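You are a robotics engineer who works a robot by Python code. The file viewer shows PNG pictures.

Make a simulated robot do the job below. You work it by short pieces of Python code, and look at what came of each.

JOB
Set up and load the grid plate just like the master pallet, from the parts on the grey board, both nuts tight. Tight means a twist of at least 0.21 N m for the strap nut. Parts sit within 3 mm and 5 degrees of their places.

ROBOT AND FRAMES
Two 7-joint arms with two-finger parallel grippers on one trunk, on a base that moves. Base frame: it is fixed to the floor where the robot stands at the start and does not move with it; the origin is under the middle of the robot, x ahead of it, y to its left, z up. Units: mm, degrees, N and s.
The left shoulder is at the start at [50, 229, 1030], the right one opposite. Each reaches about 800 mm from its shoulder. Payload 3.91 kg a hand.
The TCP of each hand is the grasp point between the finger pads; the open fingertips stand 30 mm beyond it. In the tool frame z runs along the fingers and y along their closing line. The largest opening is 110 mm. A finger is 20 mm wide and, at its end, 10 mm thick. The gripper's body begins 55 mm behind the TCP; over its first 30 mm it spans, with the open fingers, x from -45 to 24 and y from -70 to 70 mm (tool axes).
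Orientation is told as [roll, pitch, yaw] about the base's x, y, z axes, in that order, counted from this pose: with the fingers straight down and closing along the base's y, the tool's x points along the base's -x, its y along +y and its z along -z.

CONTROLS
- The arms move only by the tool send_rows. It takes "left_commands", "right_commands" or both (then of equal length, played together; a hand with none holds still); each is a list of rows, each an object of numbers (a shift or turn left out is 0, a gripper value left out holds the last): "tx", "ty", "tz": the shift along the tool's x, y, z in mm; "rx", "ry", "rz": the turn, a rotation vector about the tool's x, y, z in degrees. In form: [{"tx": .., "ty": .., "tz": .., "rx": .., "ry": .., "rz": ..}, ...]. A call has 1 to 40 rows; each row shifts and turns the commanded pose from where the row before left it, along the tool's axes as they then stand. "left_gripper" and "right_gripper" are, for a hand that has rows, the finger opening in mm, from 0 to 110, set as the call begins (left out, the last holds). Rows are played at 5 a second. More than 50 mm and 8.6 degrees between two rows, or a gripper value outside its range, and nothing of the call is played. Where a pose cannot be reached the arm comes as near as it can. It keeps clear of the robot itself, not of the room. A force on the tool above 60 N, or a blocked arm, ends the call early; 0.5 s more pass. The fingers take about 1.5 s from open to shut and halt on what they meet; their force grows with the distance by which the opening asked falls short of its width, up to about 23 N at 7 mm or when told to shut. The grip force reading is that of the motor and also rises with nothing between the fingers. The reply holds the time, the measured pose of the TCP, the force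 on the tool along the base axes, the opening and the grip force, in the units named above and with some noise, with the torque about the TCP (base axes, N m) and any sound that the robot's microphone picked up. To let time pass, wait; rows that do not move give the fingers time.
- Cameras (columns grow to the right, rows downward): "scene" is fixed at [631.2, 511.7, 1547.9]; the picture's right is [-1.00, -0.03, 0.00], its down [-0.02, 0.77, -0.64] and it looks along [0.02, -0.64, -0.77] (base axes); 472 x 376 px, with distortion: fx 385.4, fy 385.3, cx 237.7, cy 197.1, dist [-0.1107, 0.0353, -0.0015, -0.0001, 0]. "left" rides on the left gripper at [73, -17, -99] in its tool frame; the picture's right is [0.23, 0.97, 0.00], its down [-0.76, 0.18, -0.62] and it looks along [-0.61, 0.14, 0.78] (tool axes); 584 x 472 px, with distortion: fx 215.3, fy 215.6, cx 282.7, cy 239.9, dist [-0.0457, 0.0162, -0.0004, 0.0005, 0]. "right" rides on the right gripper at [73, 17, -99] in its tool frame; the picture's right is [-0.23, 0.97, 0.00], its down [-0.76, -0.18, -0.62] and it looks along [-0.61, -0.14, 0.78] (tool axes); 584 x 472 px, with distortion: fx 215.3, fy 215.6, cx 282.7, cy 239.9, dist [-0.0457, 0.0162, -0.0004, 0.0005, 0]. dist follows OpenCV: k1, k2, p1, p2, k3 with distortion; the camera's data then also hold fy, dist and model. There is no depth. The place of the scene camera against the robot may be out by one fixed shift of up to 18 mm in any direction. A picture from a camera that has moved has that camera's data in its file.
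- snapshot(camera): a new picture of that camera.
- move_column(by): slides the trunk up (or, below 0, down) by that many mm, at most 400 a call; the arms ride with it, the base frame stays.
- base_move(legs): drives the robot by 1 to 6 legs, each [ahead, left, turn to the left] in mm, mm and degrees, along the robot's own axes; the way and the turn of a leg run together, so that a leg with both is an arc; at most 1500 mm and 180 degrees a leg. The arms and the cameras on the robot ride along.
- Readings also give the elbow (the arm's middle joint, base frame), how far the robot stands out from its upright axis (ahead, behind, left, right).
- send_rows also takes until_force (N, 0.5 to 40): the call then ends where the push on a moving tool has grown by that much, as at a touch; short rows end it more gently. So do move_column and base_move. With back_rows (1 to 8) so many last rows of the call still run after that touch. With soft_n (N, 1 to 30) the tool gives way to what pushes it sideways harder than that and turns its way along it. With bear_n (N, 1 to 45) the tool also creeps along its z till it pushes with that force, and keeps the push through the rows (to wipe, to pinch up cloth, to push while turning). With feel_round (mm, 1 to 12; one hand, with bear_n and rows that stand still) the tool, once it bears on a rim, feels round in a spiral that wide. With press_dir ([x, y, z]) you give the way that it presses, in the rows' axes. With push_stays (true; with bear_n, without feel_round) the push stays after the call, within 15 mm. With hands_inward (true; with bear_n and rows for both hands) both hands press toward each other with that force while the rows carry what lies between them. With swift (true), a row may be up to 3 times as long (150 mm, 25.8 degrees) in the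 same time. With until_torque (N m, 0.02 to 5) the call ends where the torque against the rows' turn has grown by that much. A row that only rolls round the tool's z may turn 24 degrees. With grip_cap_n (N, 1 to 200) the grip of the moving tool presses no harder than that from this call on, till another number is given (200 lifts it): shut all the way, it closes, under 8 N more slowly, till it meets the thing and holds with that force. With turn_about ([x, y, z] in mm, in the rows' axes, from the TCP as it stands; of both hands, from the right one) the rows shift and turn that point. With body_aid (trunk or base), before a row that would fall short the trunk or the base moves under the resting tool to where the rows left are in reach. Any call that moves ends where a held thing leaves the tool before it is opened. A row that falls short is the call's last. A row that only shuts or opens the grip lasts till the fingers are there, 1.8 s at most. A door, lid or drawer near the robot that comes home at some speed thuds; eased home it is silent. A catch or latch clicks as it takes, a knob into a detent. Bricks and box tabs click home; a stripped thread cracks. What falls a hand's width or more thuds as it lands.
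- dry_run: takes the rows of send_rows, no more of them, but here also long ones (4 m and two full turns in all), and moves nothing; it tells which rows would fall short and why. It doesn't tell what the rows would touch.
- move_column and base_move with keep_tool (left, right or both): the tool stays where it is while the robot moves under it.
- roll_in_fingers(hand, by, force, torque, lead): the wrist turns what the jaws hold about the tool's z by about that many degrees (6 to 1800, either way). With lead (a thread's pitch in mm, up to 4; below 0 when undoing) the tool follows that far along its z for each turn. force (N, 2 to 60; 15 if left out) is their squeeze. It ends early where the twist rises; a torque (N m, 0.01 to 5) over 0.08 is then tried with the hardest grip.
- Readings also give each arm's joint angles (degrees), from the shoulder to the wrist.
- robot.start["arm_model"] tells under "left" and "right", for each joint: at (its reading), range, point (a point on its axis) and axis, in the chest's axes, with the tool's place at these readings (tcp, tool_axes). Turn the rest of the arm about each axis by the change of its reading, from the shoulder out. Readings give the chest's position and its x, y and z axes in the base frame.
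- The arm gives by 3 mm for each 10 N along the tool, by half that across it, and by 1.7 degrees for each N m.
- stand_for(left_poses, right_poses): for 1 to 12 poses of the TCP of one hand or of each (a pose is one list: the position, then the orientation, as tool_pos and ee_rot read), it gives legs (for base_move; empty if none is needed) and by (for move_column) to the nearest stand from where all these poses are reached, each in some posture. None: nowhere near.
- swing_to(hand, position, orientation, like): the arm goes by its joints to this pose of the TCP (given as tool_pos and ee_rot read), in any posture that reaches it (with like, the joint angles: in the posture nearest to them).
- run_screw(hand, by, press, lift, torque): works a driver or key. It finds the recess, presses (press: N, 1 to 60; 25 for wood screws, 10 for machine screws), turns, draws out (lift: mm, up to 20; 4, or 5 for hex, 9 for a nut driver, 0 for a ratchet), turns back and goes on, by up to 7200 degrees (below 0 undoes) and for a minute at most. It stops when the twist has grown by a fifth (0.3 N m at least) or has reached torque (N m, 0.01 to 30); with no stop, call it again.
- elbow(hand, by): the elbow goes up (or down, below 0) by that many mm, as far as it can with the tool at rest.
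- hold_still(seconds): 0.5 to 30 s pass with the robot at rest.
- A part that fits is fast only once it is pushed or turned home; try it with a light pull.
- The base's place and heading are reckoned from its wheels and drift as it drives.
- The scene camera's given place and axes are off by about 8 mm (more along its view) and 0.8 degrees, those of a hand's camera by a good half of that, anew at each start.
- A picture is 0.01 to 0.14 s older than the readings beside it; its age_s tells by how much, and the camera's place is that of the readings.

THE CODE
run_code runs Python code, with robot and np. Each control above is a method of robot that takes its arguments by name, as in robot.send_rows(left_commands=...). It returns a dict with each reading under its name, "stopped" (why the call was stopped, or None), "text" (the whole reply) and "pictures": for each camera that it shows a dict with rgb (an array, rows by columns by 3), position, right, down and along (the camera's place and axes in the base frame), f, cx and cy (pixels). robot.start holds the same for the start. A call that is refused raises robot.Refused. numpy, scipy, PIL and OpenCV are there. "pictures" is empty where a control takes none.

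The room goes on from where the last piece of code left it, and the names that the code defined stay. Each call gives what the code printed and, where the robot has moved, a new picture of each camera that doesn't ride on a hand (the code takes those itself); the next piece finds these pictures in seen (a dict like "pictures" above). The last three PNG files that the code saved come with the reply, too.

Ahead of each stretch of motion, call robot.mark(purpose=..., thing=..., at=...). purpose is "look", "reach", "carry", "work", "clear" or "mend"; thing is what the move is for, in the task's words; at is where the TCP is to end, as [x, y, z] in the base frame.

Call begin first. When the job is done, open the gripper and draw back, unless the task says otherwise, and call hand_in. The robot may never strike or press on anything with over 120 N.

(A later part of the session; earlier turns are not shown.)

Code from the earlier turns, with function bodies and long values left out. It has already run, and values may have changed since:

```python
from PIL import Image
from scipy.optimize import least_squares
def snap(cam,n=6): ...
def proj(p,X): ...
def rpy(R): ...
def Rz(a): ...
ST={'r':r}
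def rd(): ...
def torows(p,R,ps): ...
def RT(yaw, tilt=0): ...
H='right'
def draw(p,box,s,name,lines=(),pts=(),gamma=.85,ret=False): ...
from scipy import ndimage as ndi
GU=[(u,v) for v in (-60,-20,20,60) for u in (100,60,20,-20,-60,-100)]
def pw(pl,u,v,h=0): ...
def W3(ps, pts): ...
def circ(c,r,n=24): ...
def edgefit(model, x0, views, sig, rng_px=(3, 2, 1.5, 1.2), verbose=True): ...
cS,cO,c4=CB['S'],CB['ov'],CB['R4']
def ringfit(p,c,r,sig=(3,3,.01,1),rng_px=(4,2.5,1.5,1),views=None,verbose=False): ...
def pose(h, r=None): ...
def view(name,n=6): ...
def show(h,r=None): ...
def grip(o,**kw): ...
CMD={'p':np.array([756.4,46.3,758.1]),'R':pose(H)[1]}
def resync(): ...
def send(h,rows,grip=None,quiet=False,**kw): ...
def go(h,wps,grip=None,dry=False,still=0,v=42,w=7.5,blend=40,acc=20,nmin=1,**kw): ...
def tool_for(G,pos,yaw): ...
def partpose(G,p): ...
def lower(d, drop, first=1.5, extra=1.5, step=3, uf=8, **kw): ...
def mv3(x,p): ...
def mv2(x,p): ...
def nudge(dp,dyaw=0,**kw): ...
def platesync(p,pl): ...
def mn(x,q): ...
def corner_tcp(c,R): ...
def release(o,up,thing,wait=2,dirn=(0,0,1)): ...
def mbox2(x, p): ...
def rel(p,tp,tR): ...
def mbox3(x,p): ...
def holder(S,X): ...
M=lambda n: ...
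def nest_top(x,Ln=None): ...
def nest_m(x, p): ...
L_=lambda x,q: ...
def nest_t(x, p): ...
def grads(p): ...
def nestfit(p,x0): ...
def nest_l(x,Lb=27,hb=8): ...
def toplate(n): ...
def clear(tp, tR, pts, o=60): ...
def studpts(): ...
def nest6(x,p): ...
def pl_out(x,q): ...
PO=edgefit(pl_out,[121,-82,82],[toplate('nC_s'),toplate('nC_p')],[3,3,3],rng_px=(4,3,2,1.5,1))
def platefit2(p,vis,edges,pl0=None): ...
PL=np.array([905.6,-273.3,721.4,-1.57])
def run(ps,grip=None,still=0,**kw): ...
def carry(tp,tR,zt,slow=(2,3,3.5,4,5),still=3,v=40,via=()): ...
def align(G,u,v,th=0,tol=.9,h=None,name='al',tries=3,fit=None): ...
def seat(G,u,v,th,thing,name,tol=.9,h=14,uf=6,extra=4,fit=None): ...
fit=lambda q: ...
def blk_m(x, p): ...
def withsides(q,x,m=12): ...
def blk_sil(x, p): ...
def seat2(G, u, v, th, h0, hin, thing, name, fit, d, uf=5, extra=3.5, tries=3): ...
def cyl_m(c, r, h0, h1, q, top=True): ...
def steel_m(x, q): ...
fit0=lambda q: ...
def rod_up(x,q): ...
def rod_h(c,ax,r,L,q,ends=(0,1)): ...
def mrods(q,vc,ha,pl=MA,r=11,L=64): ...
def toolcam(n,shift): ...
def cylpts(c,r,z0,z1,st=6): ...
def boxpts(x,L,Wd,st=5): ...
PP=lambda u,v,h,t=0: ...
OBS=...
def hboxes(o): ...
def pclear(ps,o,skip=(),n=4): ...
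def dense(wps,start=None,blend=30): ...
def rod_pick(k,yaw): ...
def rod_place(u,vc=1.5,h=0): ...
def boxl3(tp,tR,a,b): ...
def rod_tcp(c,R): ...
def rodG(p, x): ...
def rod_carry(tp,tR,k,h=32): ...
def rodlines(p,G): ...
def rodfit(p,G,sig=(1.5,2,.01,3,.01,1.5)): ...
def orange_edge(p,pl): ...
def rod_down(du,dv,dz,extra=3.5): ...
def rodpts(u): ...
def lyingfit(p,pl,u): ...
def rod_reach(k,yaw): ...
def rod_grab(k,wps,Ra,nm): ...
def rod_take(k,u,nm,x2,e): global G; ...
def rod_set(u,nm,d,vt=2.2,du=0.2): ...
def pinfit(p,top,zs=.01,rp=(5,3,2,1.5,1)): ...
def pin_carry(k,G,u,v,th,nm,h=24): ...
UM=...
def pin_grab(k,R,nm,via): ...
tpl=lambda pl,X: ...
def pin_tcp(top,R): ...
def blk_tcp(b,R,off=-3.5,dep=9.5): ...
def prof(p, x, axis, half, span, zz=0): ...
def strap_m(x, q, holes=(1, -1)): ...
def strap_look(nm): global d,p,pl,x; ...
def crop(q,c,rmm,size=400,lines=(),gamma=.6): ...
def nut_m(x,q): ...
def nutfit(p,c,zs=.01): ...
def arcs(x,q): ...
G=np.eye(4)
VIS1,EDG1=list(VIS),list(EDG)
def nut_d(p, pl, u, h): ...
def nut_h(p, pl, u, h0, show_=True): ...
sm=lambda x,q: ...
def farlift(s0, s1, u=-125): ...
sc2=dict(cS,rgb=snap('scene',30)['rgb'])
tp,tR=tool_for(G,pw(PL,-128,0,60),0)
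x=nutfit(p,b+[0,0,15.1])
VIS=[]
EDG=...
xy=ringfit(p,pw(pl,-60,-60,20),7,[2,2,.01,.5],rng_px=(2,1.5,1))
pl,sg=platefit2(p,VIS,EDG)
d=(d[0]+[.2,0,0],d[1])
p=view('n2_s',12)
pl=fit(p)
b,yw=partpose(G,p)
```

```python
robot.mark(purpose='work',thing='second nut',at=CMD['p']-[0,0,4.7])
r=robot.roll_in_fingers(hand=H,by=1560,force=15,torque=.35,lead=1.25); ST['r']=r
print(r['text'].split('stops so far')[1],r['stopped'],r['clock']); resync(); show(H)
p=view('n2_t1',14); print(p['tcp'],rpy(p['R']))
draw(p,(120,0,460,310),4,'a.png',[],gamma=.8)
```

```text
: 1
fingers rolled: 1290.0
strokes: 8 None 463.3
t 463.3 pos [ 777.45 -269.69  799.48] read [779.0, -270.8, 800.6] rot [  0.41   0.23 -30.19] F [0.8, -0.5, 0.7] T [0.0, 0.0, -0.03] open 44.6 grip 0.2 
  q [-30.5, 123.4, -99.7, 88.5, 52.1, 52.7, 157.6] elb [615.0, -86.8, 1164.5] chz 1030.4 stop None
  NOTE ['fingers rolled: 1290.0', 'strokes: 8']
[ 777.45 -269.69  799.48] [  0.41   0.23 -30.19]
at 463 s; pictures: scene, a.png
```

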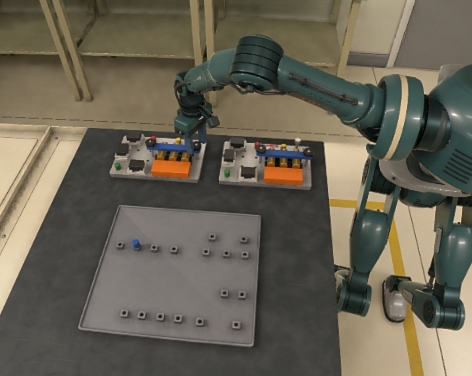

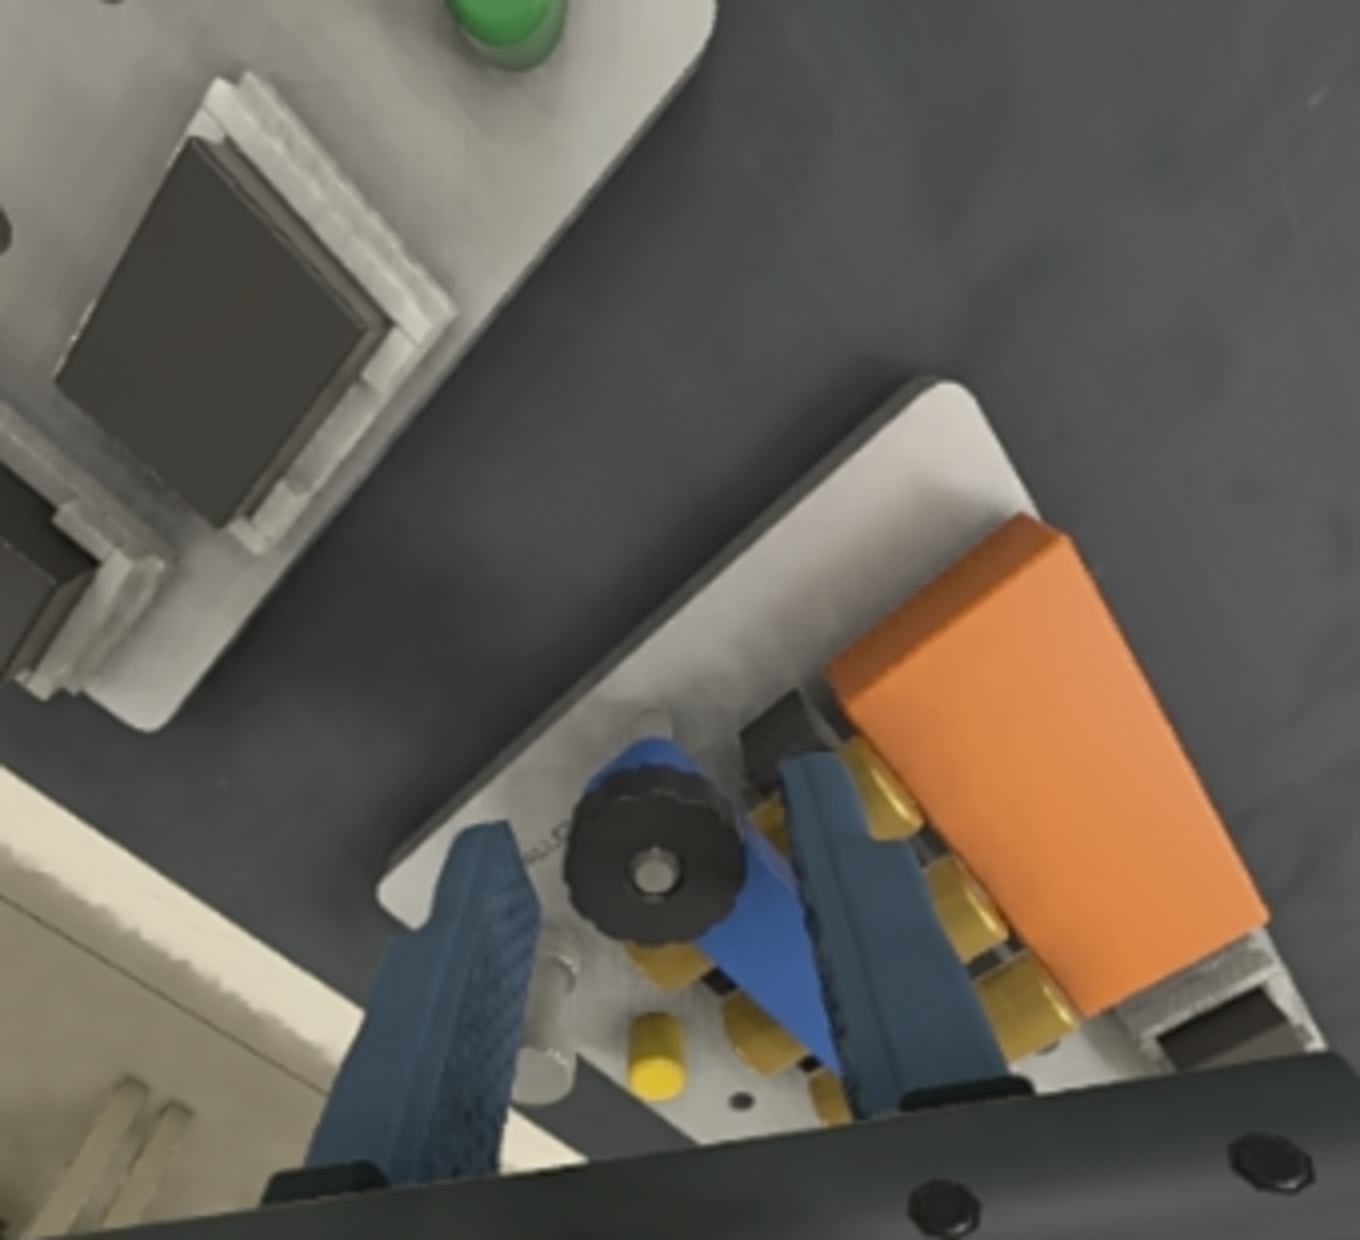

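```python
print([k for k in r if k not in('text','pictures')]); print(r['text'][-400:])
VIS=[(-20,-60)]; EDG=[((UM,a),(UM,a+24)) for a in (-72,-48,-24,0,24,48)]+[((-135,PO[2]),(-118,PO[2]))]
pl,sg=platefit2(p,VIS,EDG); s,o=nut_h(p,pl,-128,60)
sc3=dict(cS,rgb=snap('scene',30)['rgb'])
a=draw(p,(240,165,330,255),6,'',[circ(s[:3],s[3])]+[np.array(k) for k in arcs([s[0],s[1],*o],p)],gamma=.6,ret=True)
b=draw(p,(240,165,330,255),6,'',[],gamma=.6,ret=True)
Image.fromarray(np.hstack([a,b])).save('a.png')
draw(sc3,(100,110,320,195),6,'b.png',[],gamma=.8)
```

```text
['stopped', 'clock', 'left_tool_pos', 'left_ee_rot', 'left_force', 'left_mean force', 'left_wrist_torque', 'left_opening', 'left_finger_force', 'left_joint angles', 'left_elbow', 'right_tool_pos', 'right_ee_rot', 'right_force', 'right_mean force', 'right_wrist_torque', 'right_opening', 'right_finger_force', 'right_joint angles', 'right_elbow', 'trunk travel left (down, up)', 'robot x, y, heading', 'stands out', 'chest position', 'chest axes', 'stops so far', 'fingers rolled', 'strokes']

right_joint angles: [-30.5, 123.4, -99.7, 88.5, 52.1, 52.7, 157.6]
right_elbow: [615.0, -86.8, 1164.5]
trunk travel left (down, up): [-250.0, 253.0]
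robot x, y, heading: [104.9, -144.0, 82.1]
stands out: [499.0, 295.0, 489.0, 735.0]
chest position: [105.3, -142.7, 1030.4]
chest axes: [[0.1376, 0.9905, 0.0], [-0.9905, 0.1376, 0.0], [0.0, 0.0, 1.0]]
stops so far: 1
fingers rolled: 1290.0
strokes: 8
[ 906.18 -273.55  719.31   -1.55] n 90 med 0.0
[778.56  14.79] n 25 med 0.24
stud tip [-127.66   -0.1    60.  ] in tool [-1.3  -0.01 20.17] nut top 59.25025319331314 tcp [-128.78    0.37   80.18]
at 463 s; pictures: a.png, b.png
```

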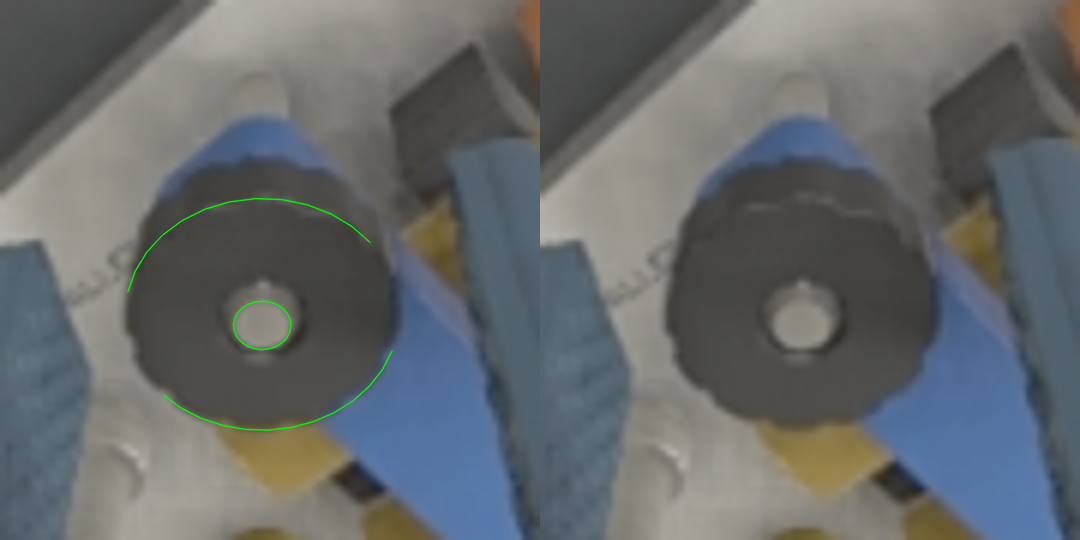

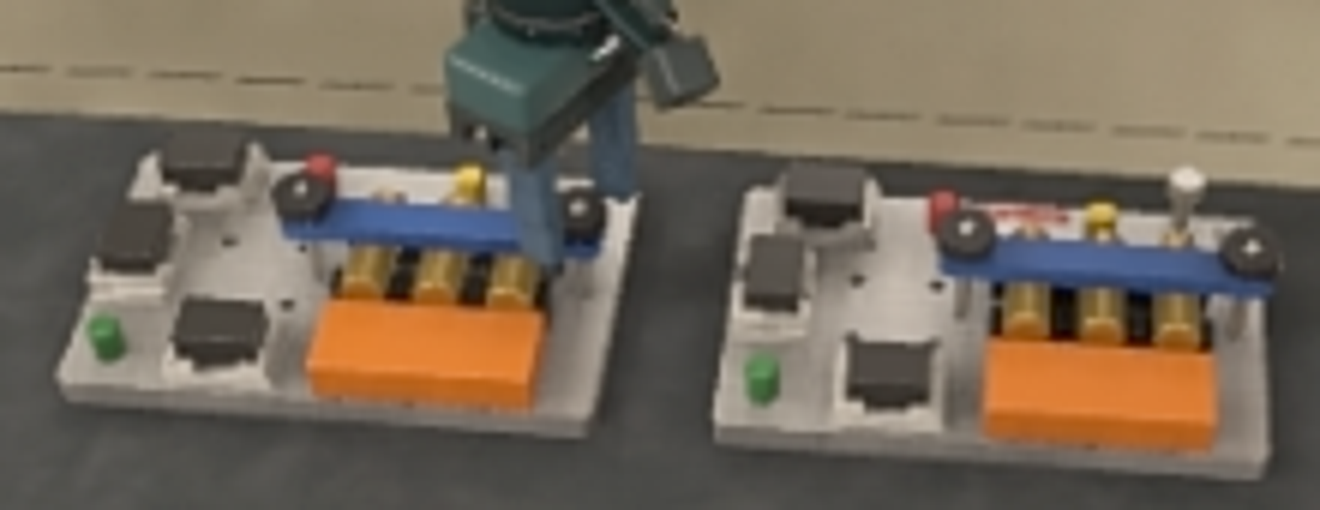

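```python
c=s[:3]+[0,0,21.0]-p['tcp']+CMD['p']
robot.mark(purpose='work',thing='second nut',at=c)
p0_,R0_=CMD['p'].copy(),CMD['R'].copy(); y0=rpy(R0_)[2]
n=7; R1=RT(y0,0); ps_=[(c,R1)]+[(c,R1@Rz(-22*(i+1))) for i in range(n)]
rows=torows(p0_,R0_,ps_); rows=[rows[0]]+[{'rz':-22.}]*n+[{}]*2
print(rows[0],robot.dry_run(right_commands=rows)['text'])
send(H,rows,grip=41)
p=view('n2_t1b',14)
s=ringfit(p,pw(PL,-128,0,60),3,[3,3,.01,.3],rng_px=(4,3,2,1.5,1)); print('stud tip in tool',p['R'].T@(s[:3]-p['tcp']))
draw(p,(120,0,460,310),4,'a.png',[circ(s[:3],s[3])],gamma=.8)
```

```text
{'tx': -1.211, 'ty': 0.135, 'tz': -0.825, 'rx': 0.405, 'ry': -0.234, 'rz': -0.001} every row is in reach
t 465.4 pos [ 779.81 -271.29  802.47] read [779.5, -269.4, 802.6] rot [  0.07   0.48 123.69] F [-0.3, -0.9, 0.0] T [0.0, -0.01, -0.01] open 41.3 grip 0.1 
  q [4.7, 128.5, -105.5, 88.6, 11.0, 40.4, 30.3] elb [587.9, -179.4, 1206.2] chz 1030.4 stop None
  err [ 1.24 -1.1   2.17] [-0.44 -0.21 -0.12] 
stud tip in tool [-3.    0.28 21.05]
at 465 s; pictures: scene, a.png
```

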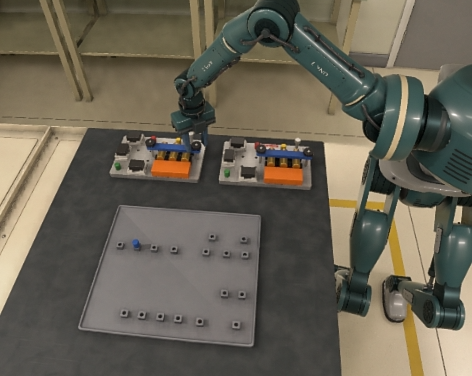

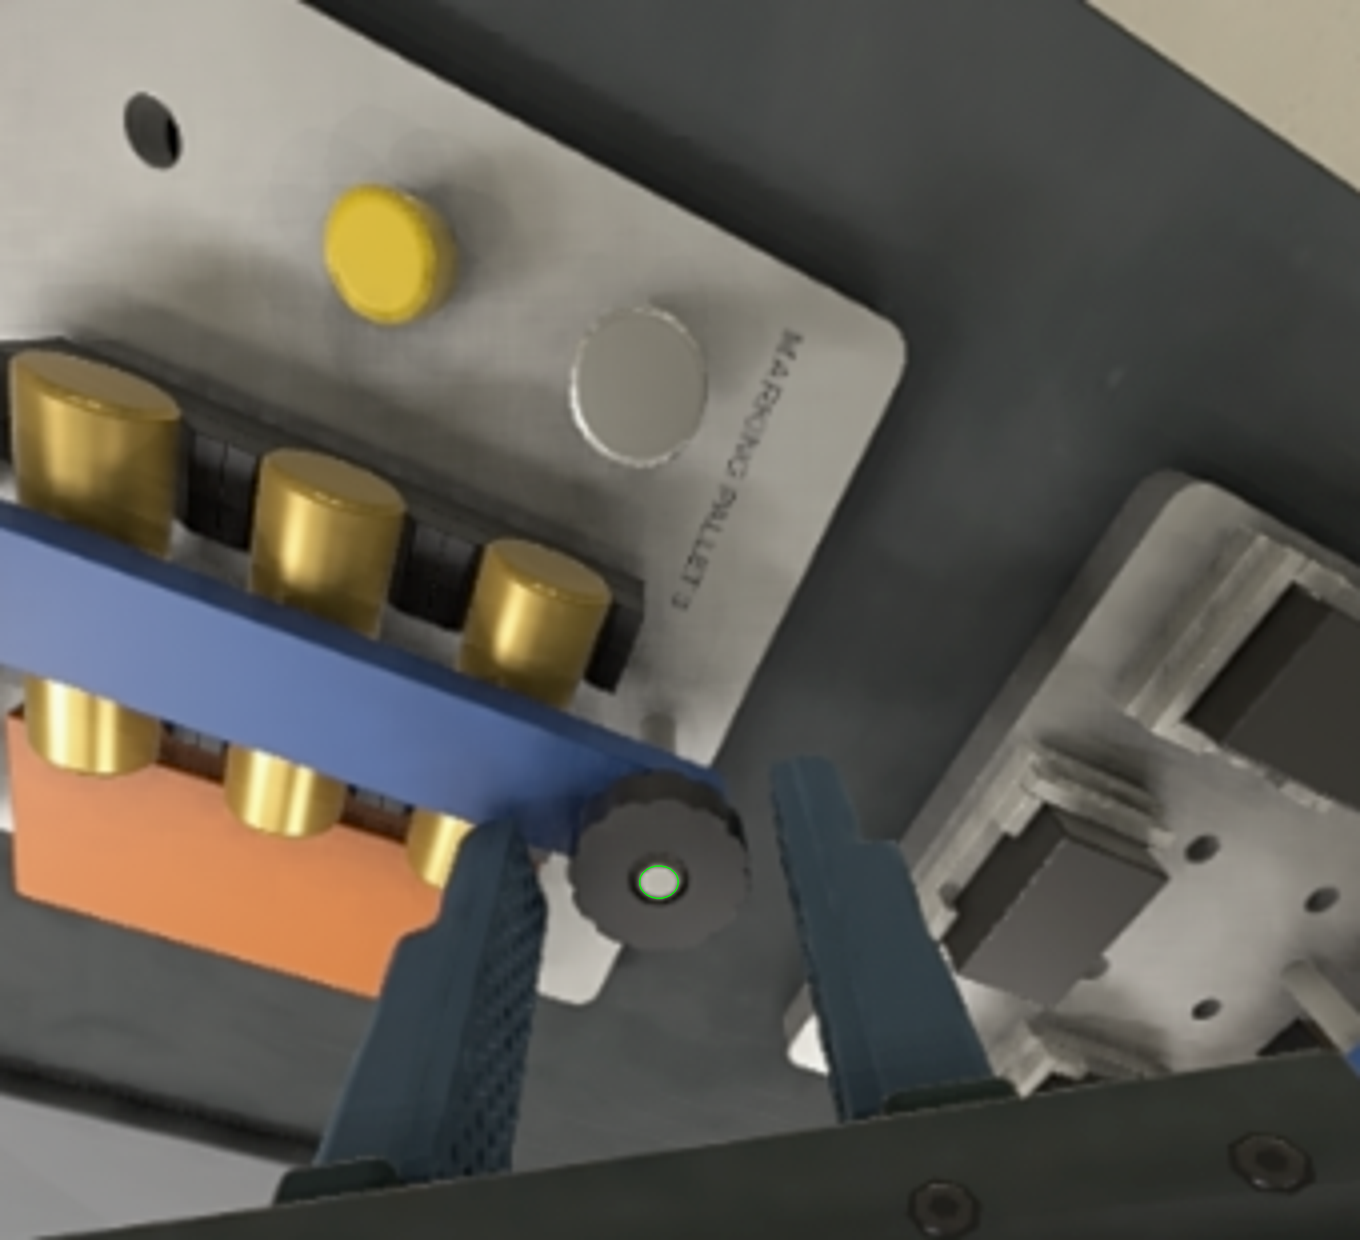

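```python
VIS=[(-20,-60)]; EDG=[((a,PO[1]),(a+16,PO[1])) for a in range(-134,-55,16)]+[((UM,-74),(UM,-48)),((UM,-48),(UM,-22))]
pl,sg=platefit2(p,VIS,EDG); s,o=nut_h(p,pl,-128,59.5); e=p['R'].T@(s[:3]-p['tcp'])
robot.mark(purpose='work',thing='second nut',at=s[:3]+[0,0,21])
send(H,[{'tx':float(np.clip(e[0]+.4,-3,3)),'ty':float(e[1]+.1)},{},{}],grip=38,quiet=True)
r=robot.roll_in_fingers(hand=H,by=360,force=15,torque=.35,lead=1.25); ST['r']=r
print(r['text'].split('stops so far')[1],r['stopped'],r['clock']); resync(); show(H)
p=view('n2_t2',14)
s=ringfit(p,pw(PL,-128,0,60),3,[3,3,.01,.3],rng_px=(4,3,2,1.5,1)); print('stud tip in tool',p['R'].T@(s[:3]-p['tcp']))
o=edgefit(lambda x,q: arcs([s[0],s[1],x[0],x[1]],q),[s[2]-1,14.8],[p],[3,.3],rng_px=(2.5,1.5,1)); print('nut top over tip',o[0]-s[2])
draw(p,(120,0,460,310),4,'a.png',[circ(s[:3],s[3])],gamma=.8)
```

```text
[ 906.33 -273.24  722.11   -1.71] n 106 med 0.03
[781.55  14.69] n 29 med 0.14
stud tip [-128.23   -0.14   60.  ] in tool [-2.54  0.39 20.35] nut top 59.43967440583697 tcp [-126.53   -1.83   80.37]
: 1
fingers rolled: 360.0
strokes: 5 None 499.0
t 499.0 pos [ 777.69 -270.    800.3 ] read [777.8, -269.9, 801.6] rot [ -0.17   0.68 123.82] F [-0.9, 0.2, -0.7] T [-0.02, 0.04, -0.01] open 44.4 grip 0.1 
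  q [3.9, 128.5, -105.3, 89.3, 12.5, 39.5, 29.0] elb [587.5, -176.3, 1207.6] chz 1030.4 stop None
  NOTE ['fingers rolled: 360.0', 'strokes: 5']
stud tip in tool [-1.2  -0.31 18.88]
[779.56  14.66] n 27 med 0.13
nut top over tip -1.8361120069195067
at 499 s; pictures: scene, a.png
```

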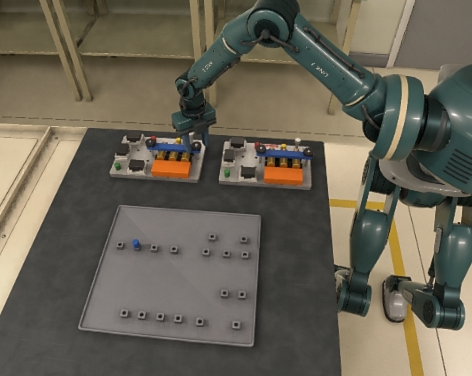

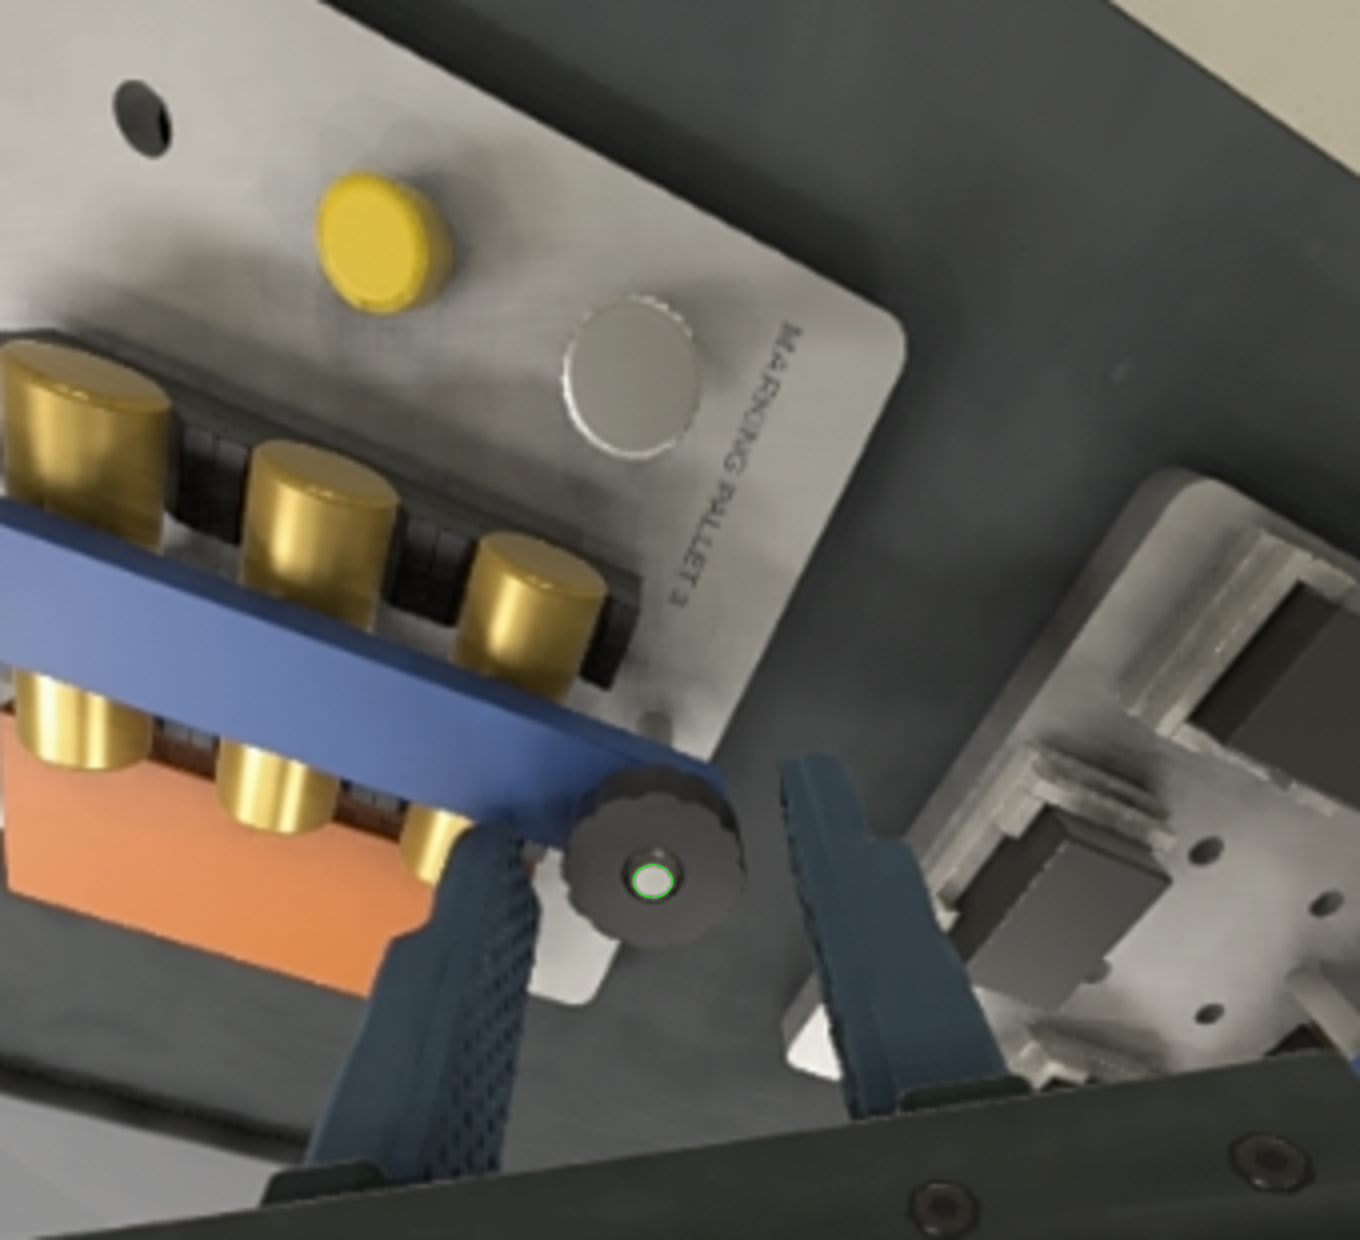

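```python
sc4=dict(cS,rgb=snap('scene',30)['rgb'])
print('lift at u=-10:',farlift(sc3,sc4,-16),farlift(sc2,sc3,-16),'u=-50',farlift(sc3,sc4,-50),farlift(sc2,sc3,-50))
for nm in ('n2_t1b','n2_t2'):
    q=M(nm); plq,_=platefit2(q,VIS,EDG)
    def sm(x,q_):  # heights of the strap's top at both ends, its side shift; -v bottom edge and +v top edge
        P=lambda u,v,dh: pw(plq,u,v+x[2],x[0]+(x[1]-x[0])*(u+128)/136+dh)
        return [s_ for a,b in((-110,-80),(-80,-50),(-50,-25)) for s_ in ((P(a,-11,-10),P(b,-11,-10)),(P(a,-11,0),P(b,-11,0)),(P(a,11,0),P(b,11,0)))]
    xx=edgefit(sm,[45,45,0],[q],[3,3,.6],rng_px=(2,1.5,1))
    draw(q,(40,90,340,260),4,'a.png' if nm=='n2_t1b' else 'b.png',[np.array(s_) for s_ in sm(xx,q)],gamma=.8)
draw(sc4,(100,110,320,195),6,'c.png',[],gamma=.8)
```

```text
lift at u=-10: 0.07284748417297807 -0.6035565143693963 u=-50 0.316720217501874 -0.14131887186760092
[ 906.33 -273.24  722.11   -1.71] n 106 med 0.03
[42.67 42.49  0.85] n 177 med 0.09
[ 905.59 -272.79  721.8    -1.69] n 103 med 0.09
[40.98 43.47  0.65] n 184 med 0.1
at 499 s; pictures: a.png, b.png, c.png
```

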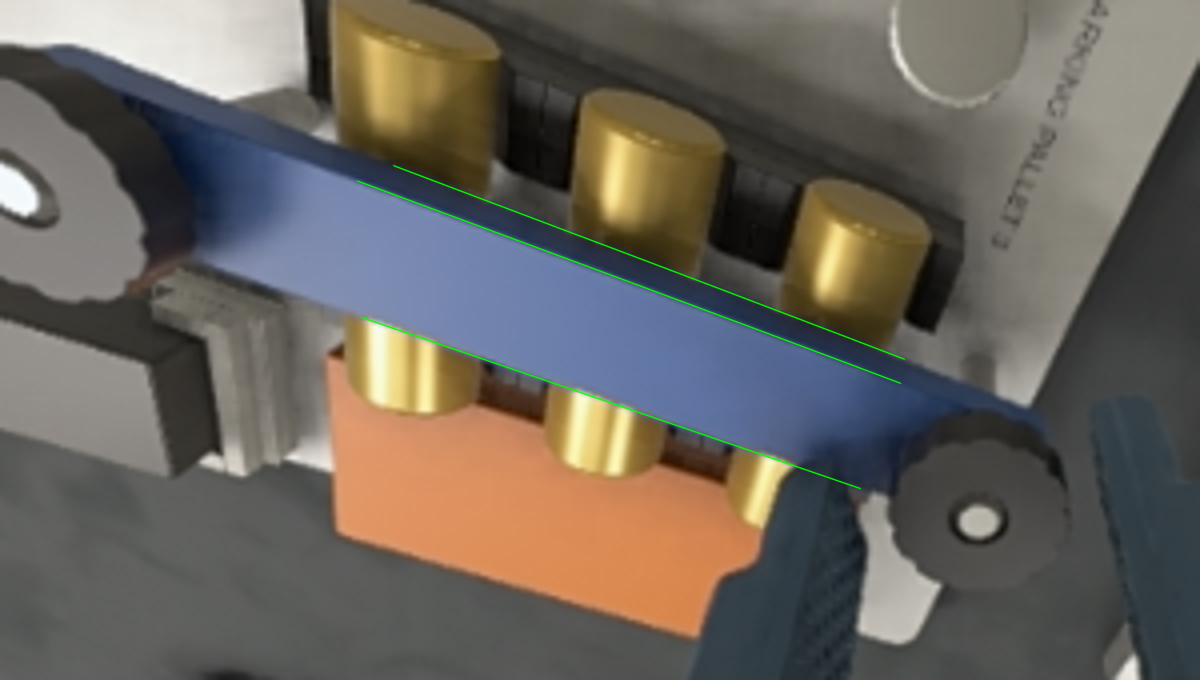

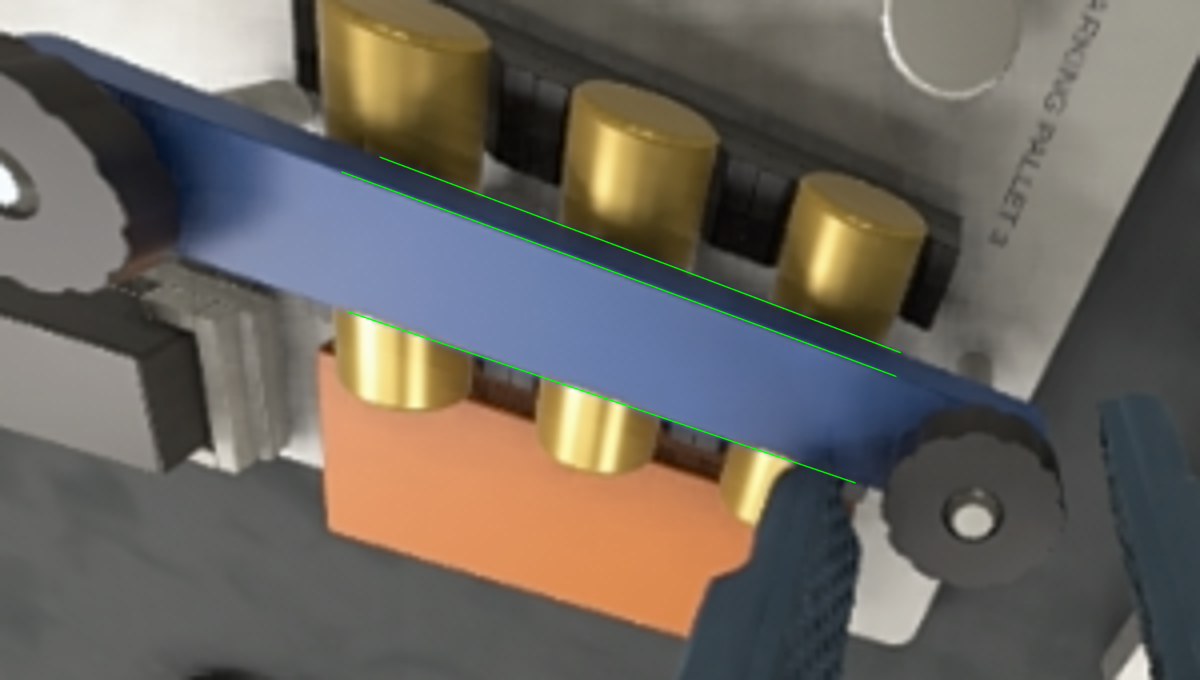

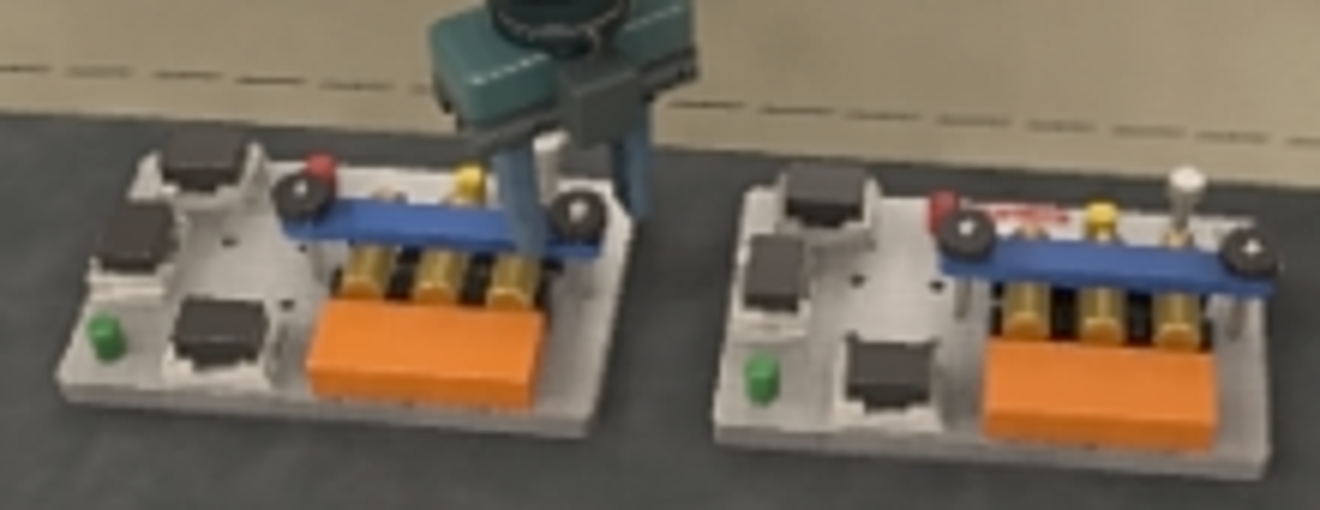

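```python
q1,q2=M('n2_t1b'),M('n2_t2'); pl1,pl2=[platefit2(q,VIS,EDG)[0] for q in (q1,q2)]
def samp(q,X):
    uv=proj(q,X); g=np.log(q['rgb'].astype(float)+8)
    return np.stack([ndi.map_coordinates(ndi.gaussian_filter(g[...,c],.6),[uv[:,1],uv[:,0]],order=3,mode='nearest') for c in range(3)],1)
def W(pl,L): return W3(pl,L)
def gridp(u0,u1,v0,v1,h,st=.5):
    A,B=np.meshgrid(np.arange(u0,u1,st),np.arange(v0,v1,st)); return np.c_[A.ravel(),B.ravel(),0*A.ravel()+h]
# refine the relative plate pose on fixed things first
fix=np.vstack([gridp(-146,-60,-86,-78,0),gridp(-146,-138,-78,-20,0),gridp(-26,-14,-66,-54,0),gridp(-124,-114,-72,-24,0),gridp(-70,-50,-70,-50,20),gridp(-110,-14,72,82,26)[:0]])
A=samp(q1,W(pl1,fix))
def rs(t): B=samp(q2,W(pl2+t,fix)); D=B-A; return (D-D.mean(0)).ravel()
o_=least_squares(rs,np.zeros(4),diff_step=None,x_scale=[1,1,1,.3],loss='soft_l1',f_scale=.05,method='trf',jac=lambda t:np.stack([(rs(t+e)-rs(t-e))/.1 for e in np.eye(4)*.05],1)); print('plate',o_.x); pl2=pl2+o_.x
def shift(L,dirs,nm):
    A=samp(q1,W(pl1,L)); dirs=np.array(dirs,float)
    def rs(t): D=samp(q2,W(pl2,L+t@dirs))-A; return (D-D.mean(0)).ravel()
    o=least_squares(rs,np.zeros(len(dirs)),loss='soft_l1',f_scale=.05,jac=lambda t:np.stack([(rs(t+e)-rs(t-e))/.1 for e in np.eye(len(dirs))*.05],1)); print(nm,o.x.round(2))
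print('camera',tpl(pl1,q1['position']))
for u in (-100,-78,-60,-42,-24,-8):
    shift(gridp(u-7,u+7,-13,-9,45),[[0,1,0]],'u %d near top edge dv'%u); shift(gridp(u-7,u+7,-13,-10,35),[[0,1,0]],'      near bottom edge dv')
    if u>-90: shift(gridp(u-7,u+7,9,13,45),[[0,1,0]],'      far top edge dv')
for u in (-96,-60,-24):
    A_,B_=np.meshgrid(np.arange(-13,13,.5),np.arange(-13,13,.5)); m=np.hypot(A_,B_)<13
    shift(np.c_[u+A_[m],0*A_[m]-33,24+B_[m]],[[1,0,0],[0,0,1]],'rod end %d (du,dz)'%u)
```

```text
[ 906.33 -273.24  722.11   -1.71] n 106 med 0.03
[ 905.59 -272.79  721.8    -1.69] n 103 med 0.09
plate [-0.04  0.02 -0.1   0.  ]
camera [-98.36 -71.27 177.24]
u -100 near top edge dv [-0.62]
      near bottom edge dv [-0.65]
u -78 near top edge dv [-0.45]
      near bottom edge dv [-0.36]
      far top edge dv [-0.53]
u -60 near top edge dv [-0.31]
      near bottom edge dv [-0.24]
      far top edge dv [-0.27]
u -42 near top edge dv [-0.14]
      near bottom edge dv [-0.08]
      far top edge dv [-0.16]
u -24 near top edge dv [0.02]
      near bottom edge dv [0.12]
      far top edge dv [-0.02]
u -8 near top edge dv [0.13]
      near bottom edge dv [0.17]
      far top edge dv [0.03]
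rod end -96 (du,dz) [-0.21 -0.51]
rod end -60 (du,dz) [0.01 0.02]
rod end -24 (du,dz) [-0.58  0.11]
at 499 s; pictures: none, as the robot has not moved
```

```python
robot.mark(purpose='work',thing='second nut',at=CMD['p'])
send(H,[{'tx':-.6,'tz':-1.2},{}],grip=36,quiet=True); r=grip(0)
p=view('n2_u0',10)
r=send(H,[{'rz':10.,'tz':.035}]*12,until_torque=.3)
print([rd()['right_wrist_torque']])
p=view('n2_u1',10)
a=draw(M('n2_u0'),(240,165,330,255),6,'',[],gamma=.6,ret=True); b=draw(p,(240,165,330,255),6,'',[],gamma=.6,ret=True)
Image.fromarray(np.hstack([a,b])).save('a.png')
```

```text
t 500.1 pos [ 776.15 -270.13  801.41] read [777.4, -269.5, 800.6] rot [ -0.2    0.59 123.98] F [0.2, -0.3, 0.0] T [0.01, 0.0, -0.05] open 28.4 grip 22.9 
  q [3.9, 128.6, -105.3, 89.4, 12.5, 39.7, 29.0] elb [586.6, -176.9, 1208.1] chz 1030.4 stop None
  err [-1.19 -0.63 -0.08] [0.09 0.02 0.16] 
t 505.3 pos [ 778.13 -270.98  802.06] read [777.8, -269.5, 800.3] rot [-0.65 -0.28 36.15] F [0.8, -0.5, 0.4] T [0.09, 0.01, -0.13] open 28.4 grip 23.3 
  q [-17.7, 125.4, -101.9, 89.3, 39.6, 45.7, 98.5] elb [607.4, -116.1, 1187.6] chz 1030.4 stop stopped in row 10 (right hand): the torque grew by the amount asked; the commanded pose is now the measured one
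  NOTE ['stopped in row 10 (right hand): the torque grew by the amount asked; the commanded pose is now the measured one']
  err [0. 0. 0.] [0. 0. 0.] resynced
[[0.09, 0.01, -0.13]]
at 505 s; pictures: scene, a.png
```

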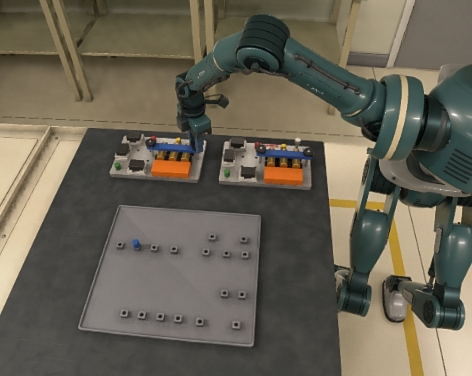

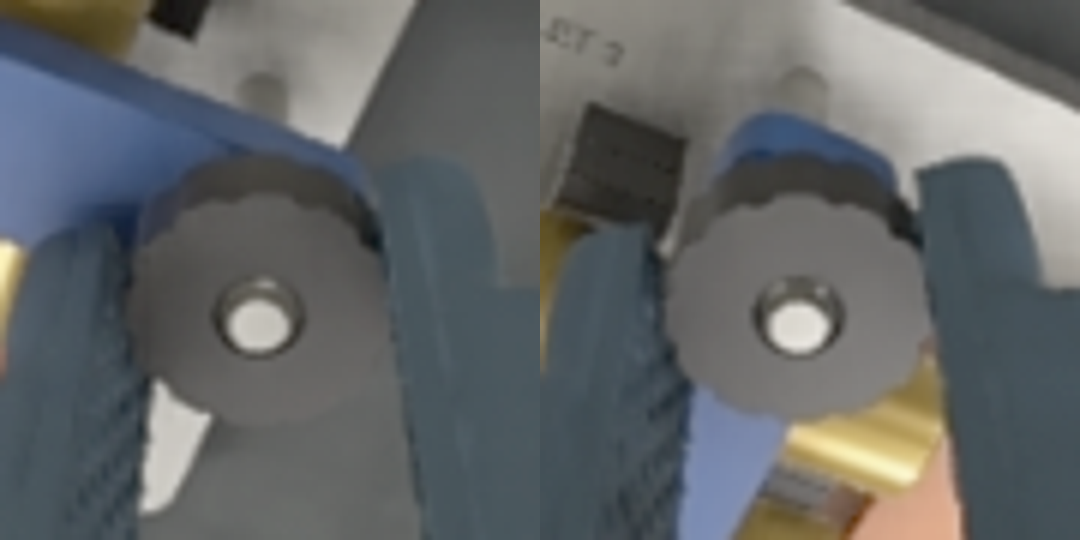

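```python
def tq(n=12):
    T=[];F=[]
    for i in range(n):
        r=robot.snapshot(camera=H); 
        if 'right_wrist_torque' in r: T.append(r['right_wrist_torque']); F.append(r['right_force'])
    return (np.mean(T,0).round(3),np.mean(F,0).round(2)) if T else None
print(tq())
y0=rpy(pose(H)[1])[2]
r=send(H,[{'rz':2.5}]*10,until_torque=.25)
print('turned',y0-rpy(pose(H)[1])[2],tq())
p=view('n2_u2',10)
a=draw(M('n2_u1'),(240,165,330,255),6,'',[],gamma=.6,ret=True); b=draw(p,(240,165,330,255),6,'',[],gamma=.6,ret=True)
Image.fromarray(np.hstack([a,b])).save('a.png')
```

```text
None
t 506.2 pos [ 777.36 -270.79  802.09] read [777.8, -269.5, 800.3] rot [-0.55 -0.25 34.35] F [0.7, -0.3, 0.2] T [-0.02, -0.02, -0.1] open 28.4 grip 23.1 
  q [-18.2, 125.3, -101.9, 89.3, 40.0, 45.9, 99.9] elb [604.9, -116.1, 1188.1] chz 1030.4 stop stopped in row 3 (right hand): the torque grew by the amount asked; the commanded pose is now the measured one
  NOTE ['stopped in row 3 (right hand): the torque grew by the amount asked; the commanded pose is now the measured one']
  err [0. 0. 0.] [0. 0. 0.] resynced
turned 1.8064286066071489 None
at 506 s; pictures: scene, a.png
```

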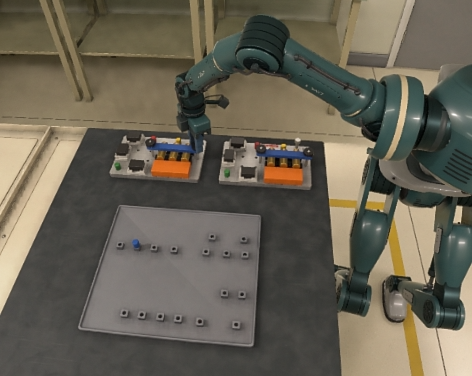

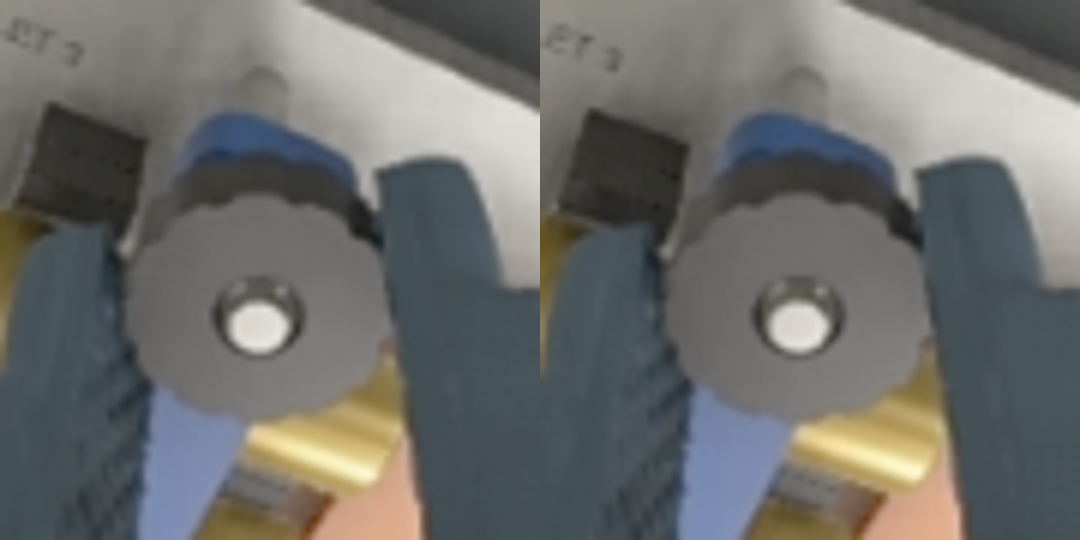

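```python
y0=rpy(pose(H)[1])[2]
r=send(H,[{'rz':1.},{'rz':1.},{},{},{}])
print('turned',y0-rpy(pose(H)[1])[2]); print(r['text'][r['text'].index('right_tool'):][:420])
```

```text
t 507.3 pos [ 778.52 -271.02  801.43] read [777.9, -269.5, 800.3] rot [-0.59 -0.2  33.69] F [0.2, 0.1, -0.5] T [-0.03, 0.02, 0.4] open 28.4 grip 22.8 
  q [-18.4, 125.2, -101.8, 89.2, 40.1, 46.1, 100.7] elb [604.1, -113.4, 1185.3] chz 1030.4 stop None
  err [ 1.16 -0.23 -0.66] [-0.08  0.03  1.34] 
turned 0.6600566956286258
right_tool_pos: [777.9, -269.5, 800.3]
right_ee_rot: [-0.7, -0.2, 33.8]
right_force: [0.2, 0.1, -0.5]
right_mean force: [-0.27, -0.43, 0.1]
right_wrist_torque: [-0.03, 0.02, 0.4]
right_opening: 28.4
right_finger_force: 22.8
right_joint angles: [-18.4, 125.2, -101.8, 89.2, 40.1, 46.1, 100.7]
right_elbow: [604.1, -113.4, 1185.3]
right joints allow a turn about the tool's z of: [80.0, -340.0]
trunk travel left (down, up
at 507 s; pictures: scene
```

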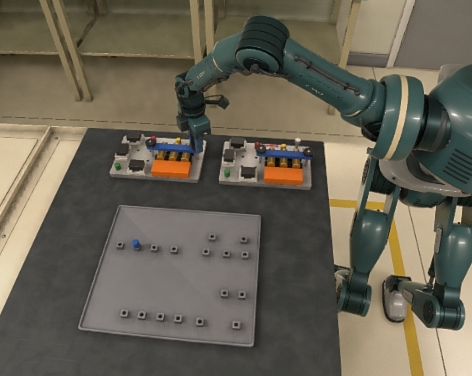

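```python
resync(); release(42,24,'second nut')
OBS['nut2']=cylpts(pw(PL,-128,0),15,PL[2]+46,PL[2]+60)
p=view('n2_r',12)
R=RT(185,0); tp=pw(PL,8,0,81)
print(CMD['p'],rpy(CMD['R']))
mid=(CMD['p']+tp)/2; mid[2]=PL[2]+108
wps=[(mid,RT(110,0)),(tp+[0,0,21],R)]
print(pclear(dense(wps,blend=30),42))
robot.mark(purpose='reach',thing='first nut',at=tp)
go(H,wps,grip=42,still=3,blend=30,w=8.2)
p=view('n1_h2',12); VIS,EDG=list(VIS1),list(EDG1); pl=fit(p); s,o=nut_h(p,pl,8,59.8)
draw(p,(120,0,460,310),4,'a.png',[circ(s[:3],s[3])],gamma=.8)
```

```text
[ 778.52 -271.02  825.43] [-0.59 -0.2  33.69]
[('nut1', (13.4, 4)), ('nut2', (14.2, 4)), ('stud2', (14.7, 4)), ('stud1', (19.5, 5))]
t 513.4 pos [ 914.01 -274.04  822.76] read [913.2, -274.8, 823.6] rot [  -0.14   -0.01 -175.81] F [1.0, -0.3, -0.5] T [0.02, -0.01, 0.0] open 42.5 grip 0.1 
  q [19.8, 106.5, -113.9, 34.9, 3.7, 70.7, -20.0] elb [631.1, -199.3, 1094.8] chz 1030.4 stop None
  err [ 0.42 -0.52 -0.64] [ 0.14  0.02 -0.8 ] 
[ 905.44 -272.98  720.87   -1.69] n 123 med 0.12
[779.83  14.96] n 18 med 0.22
stud tip [ 8.    0.22 60.  ] in tool [-0.48 -0.98 41.89] nut top 58.96470734731429 tcp [  8.6   -0.81 101.89]
at 513 s; pictures: scene, a.png
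```

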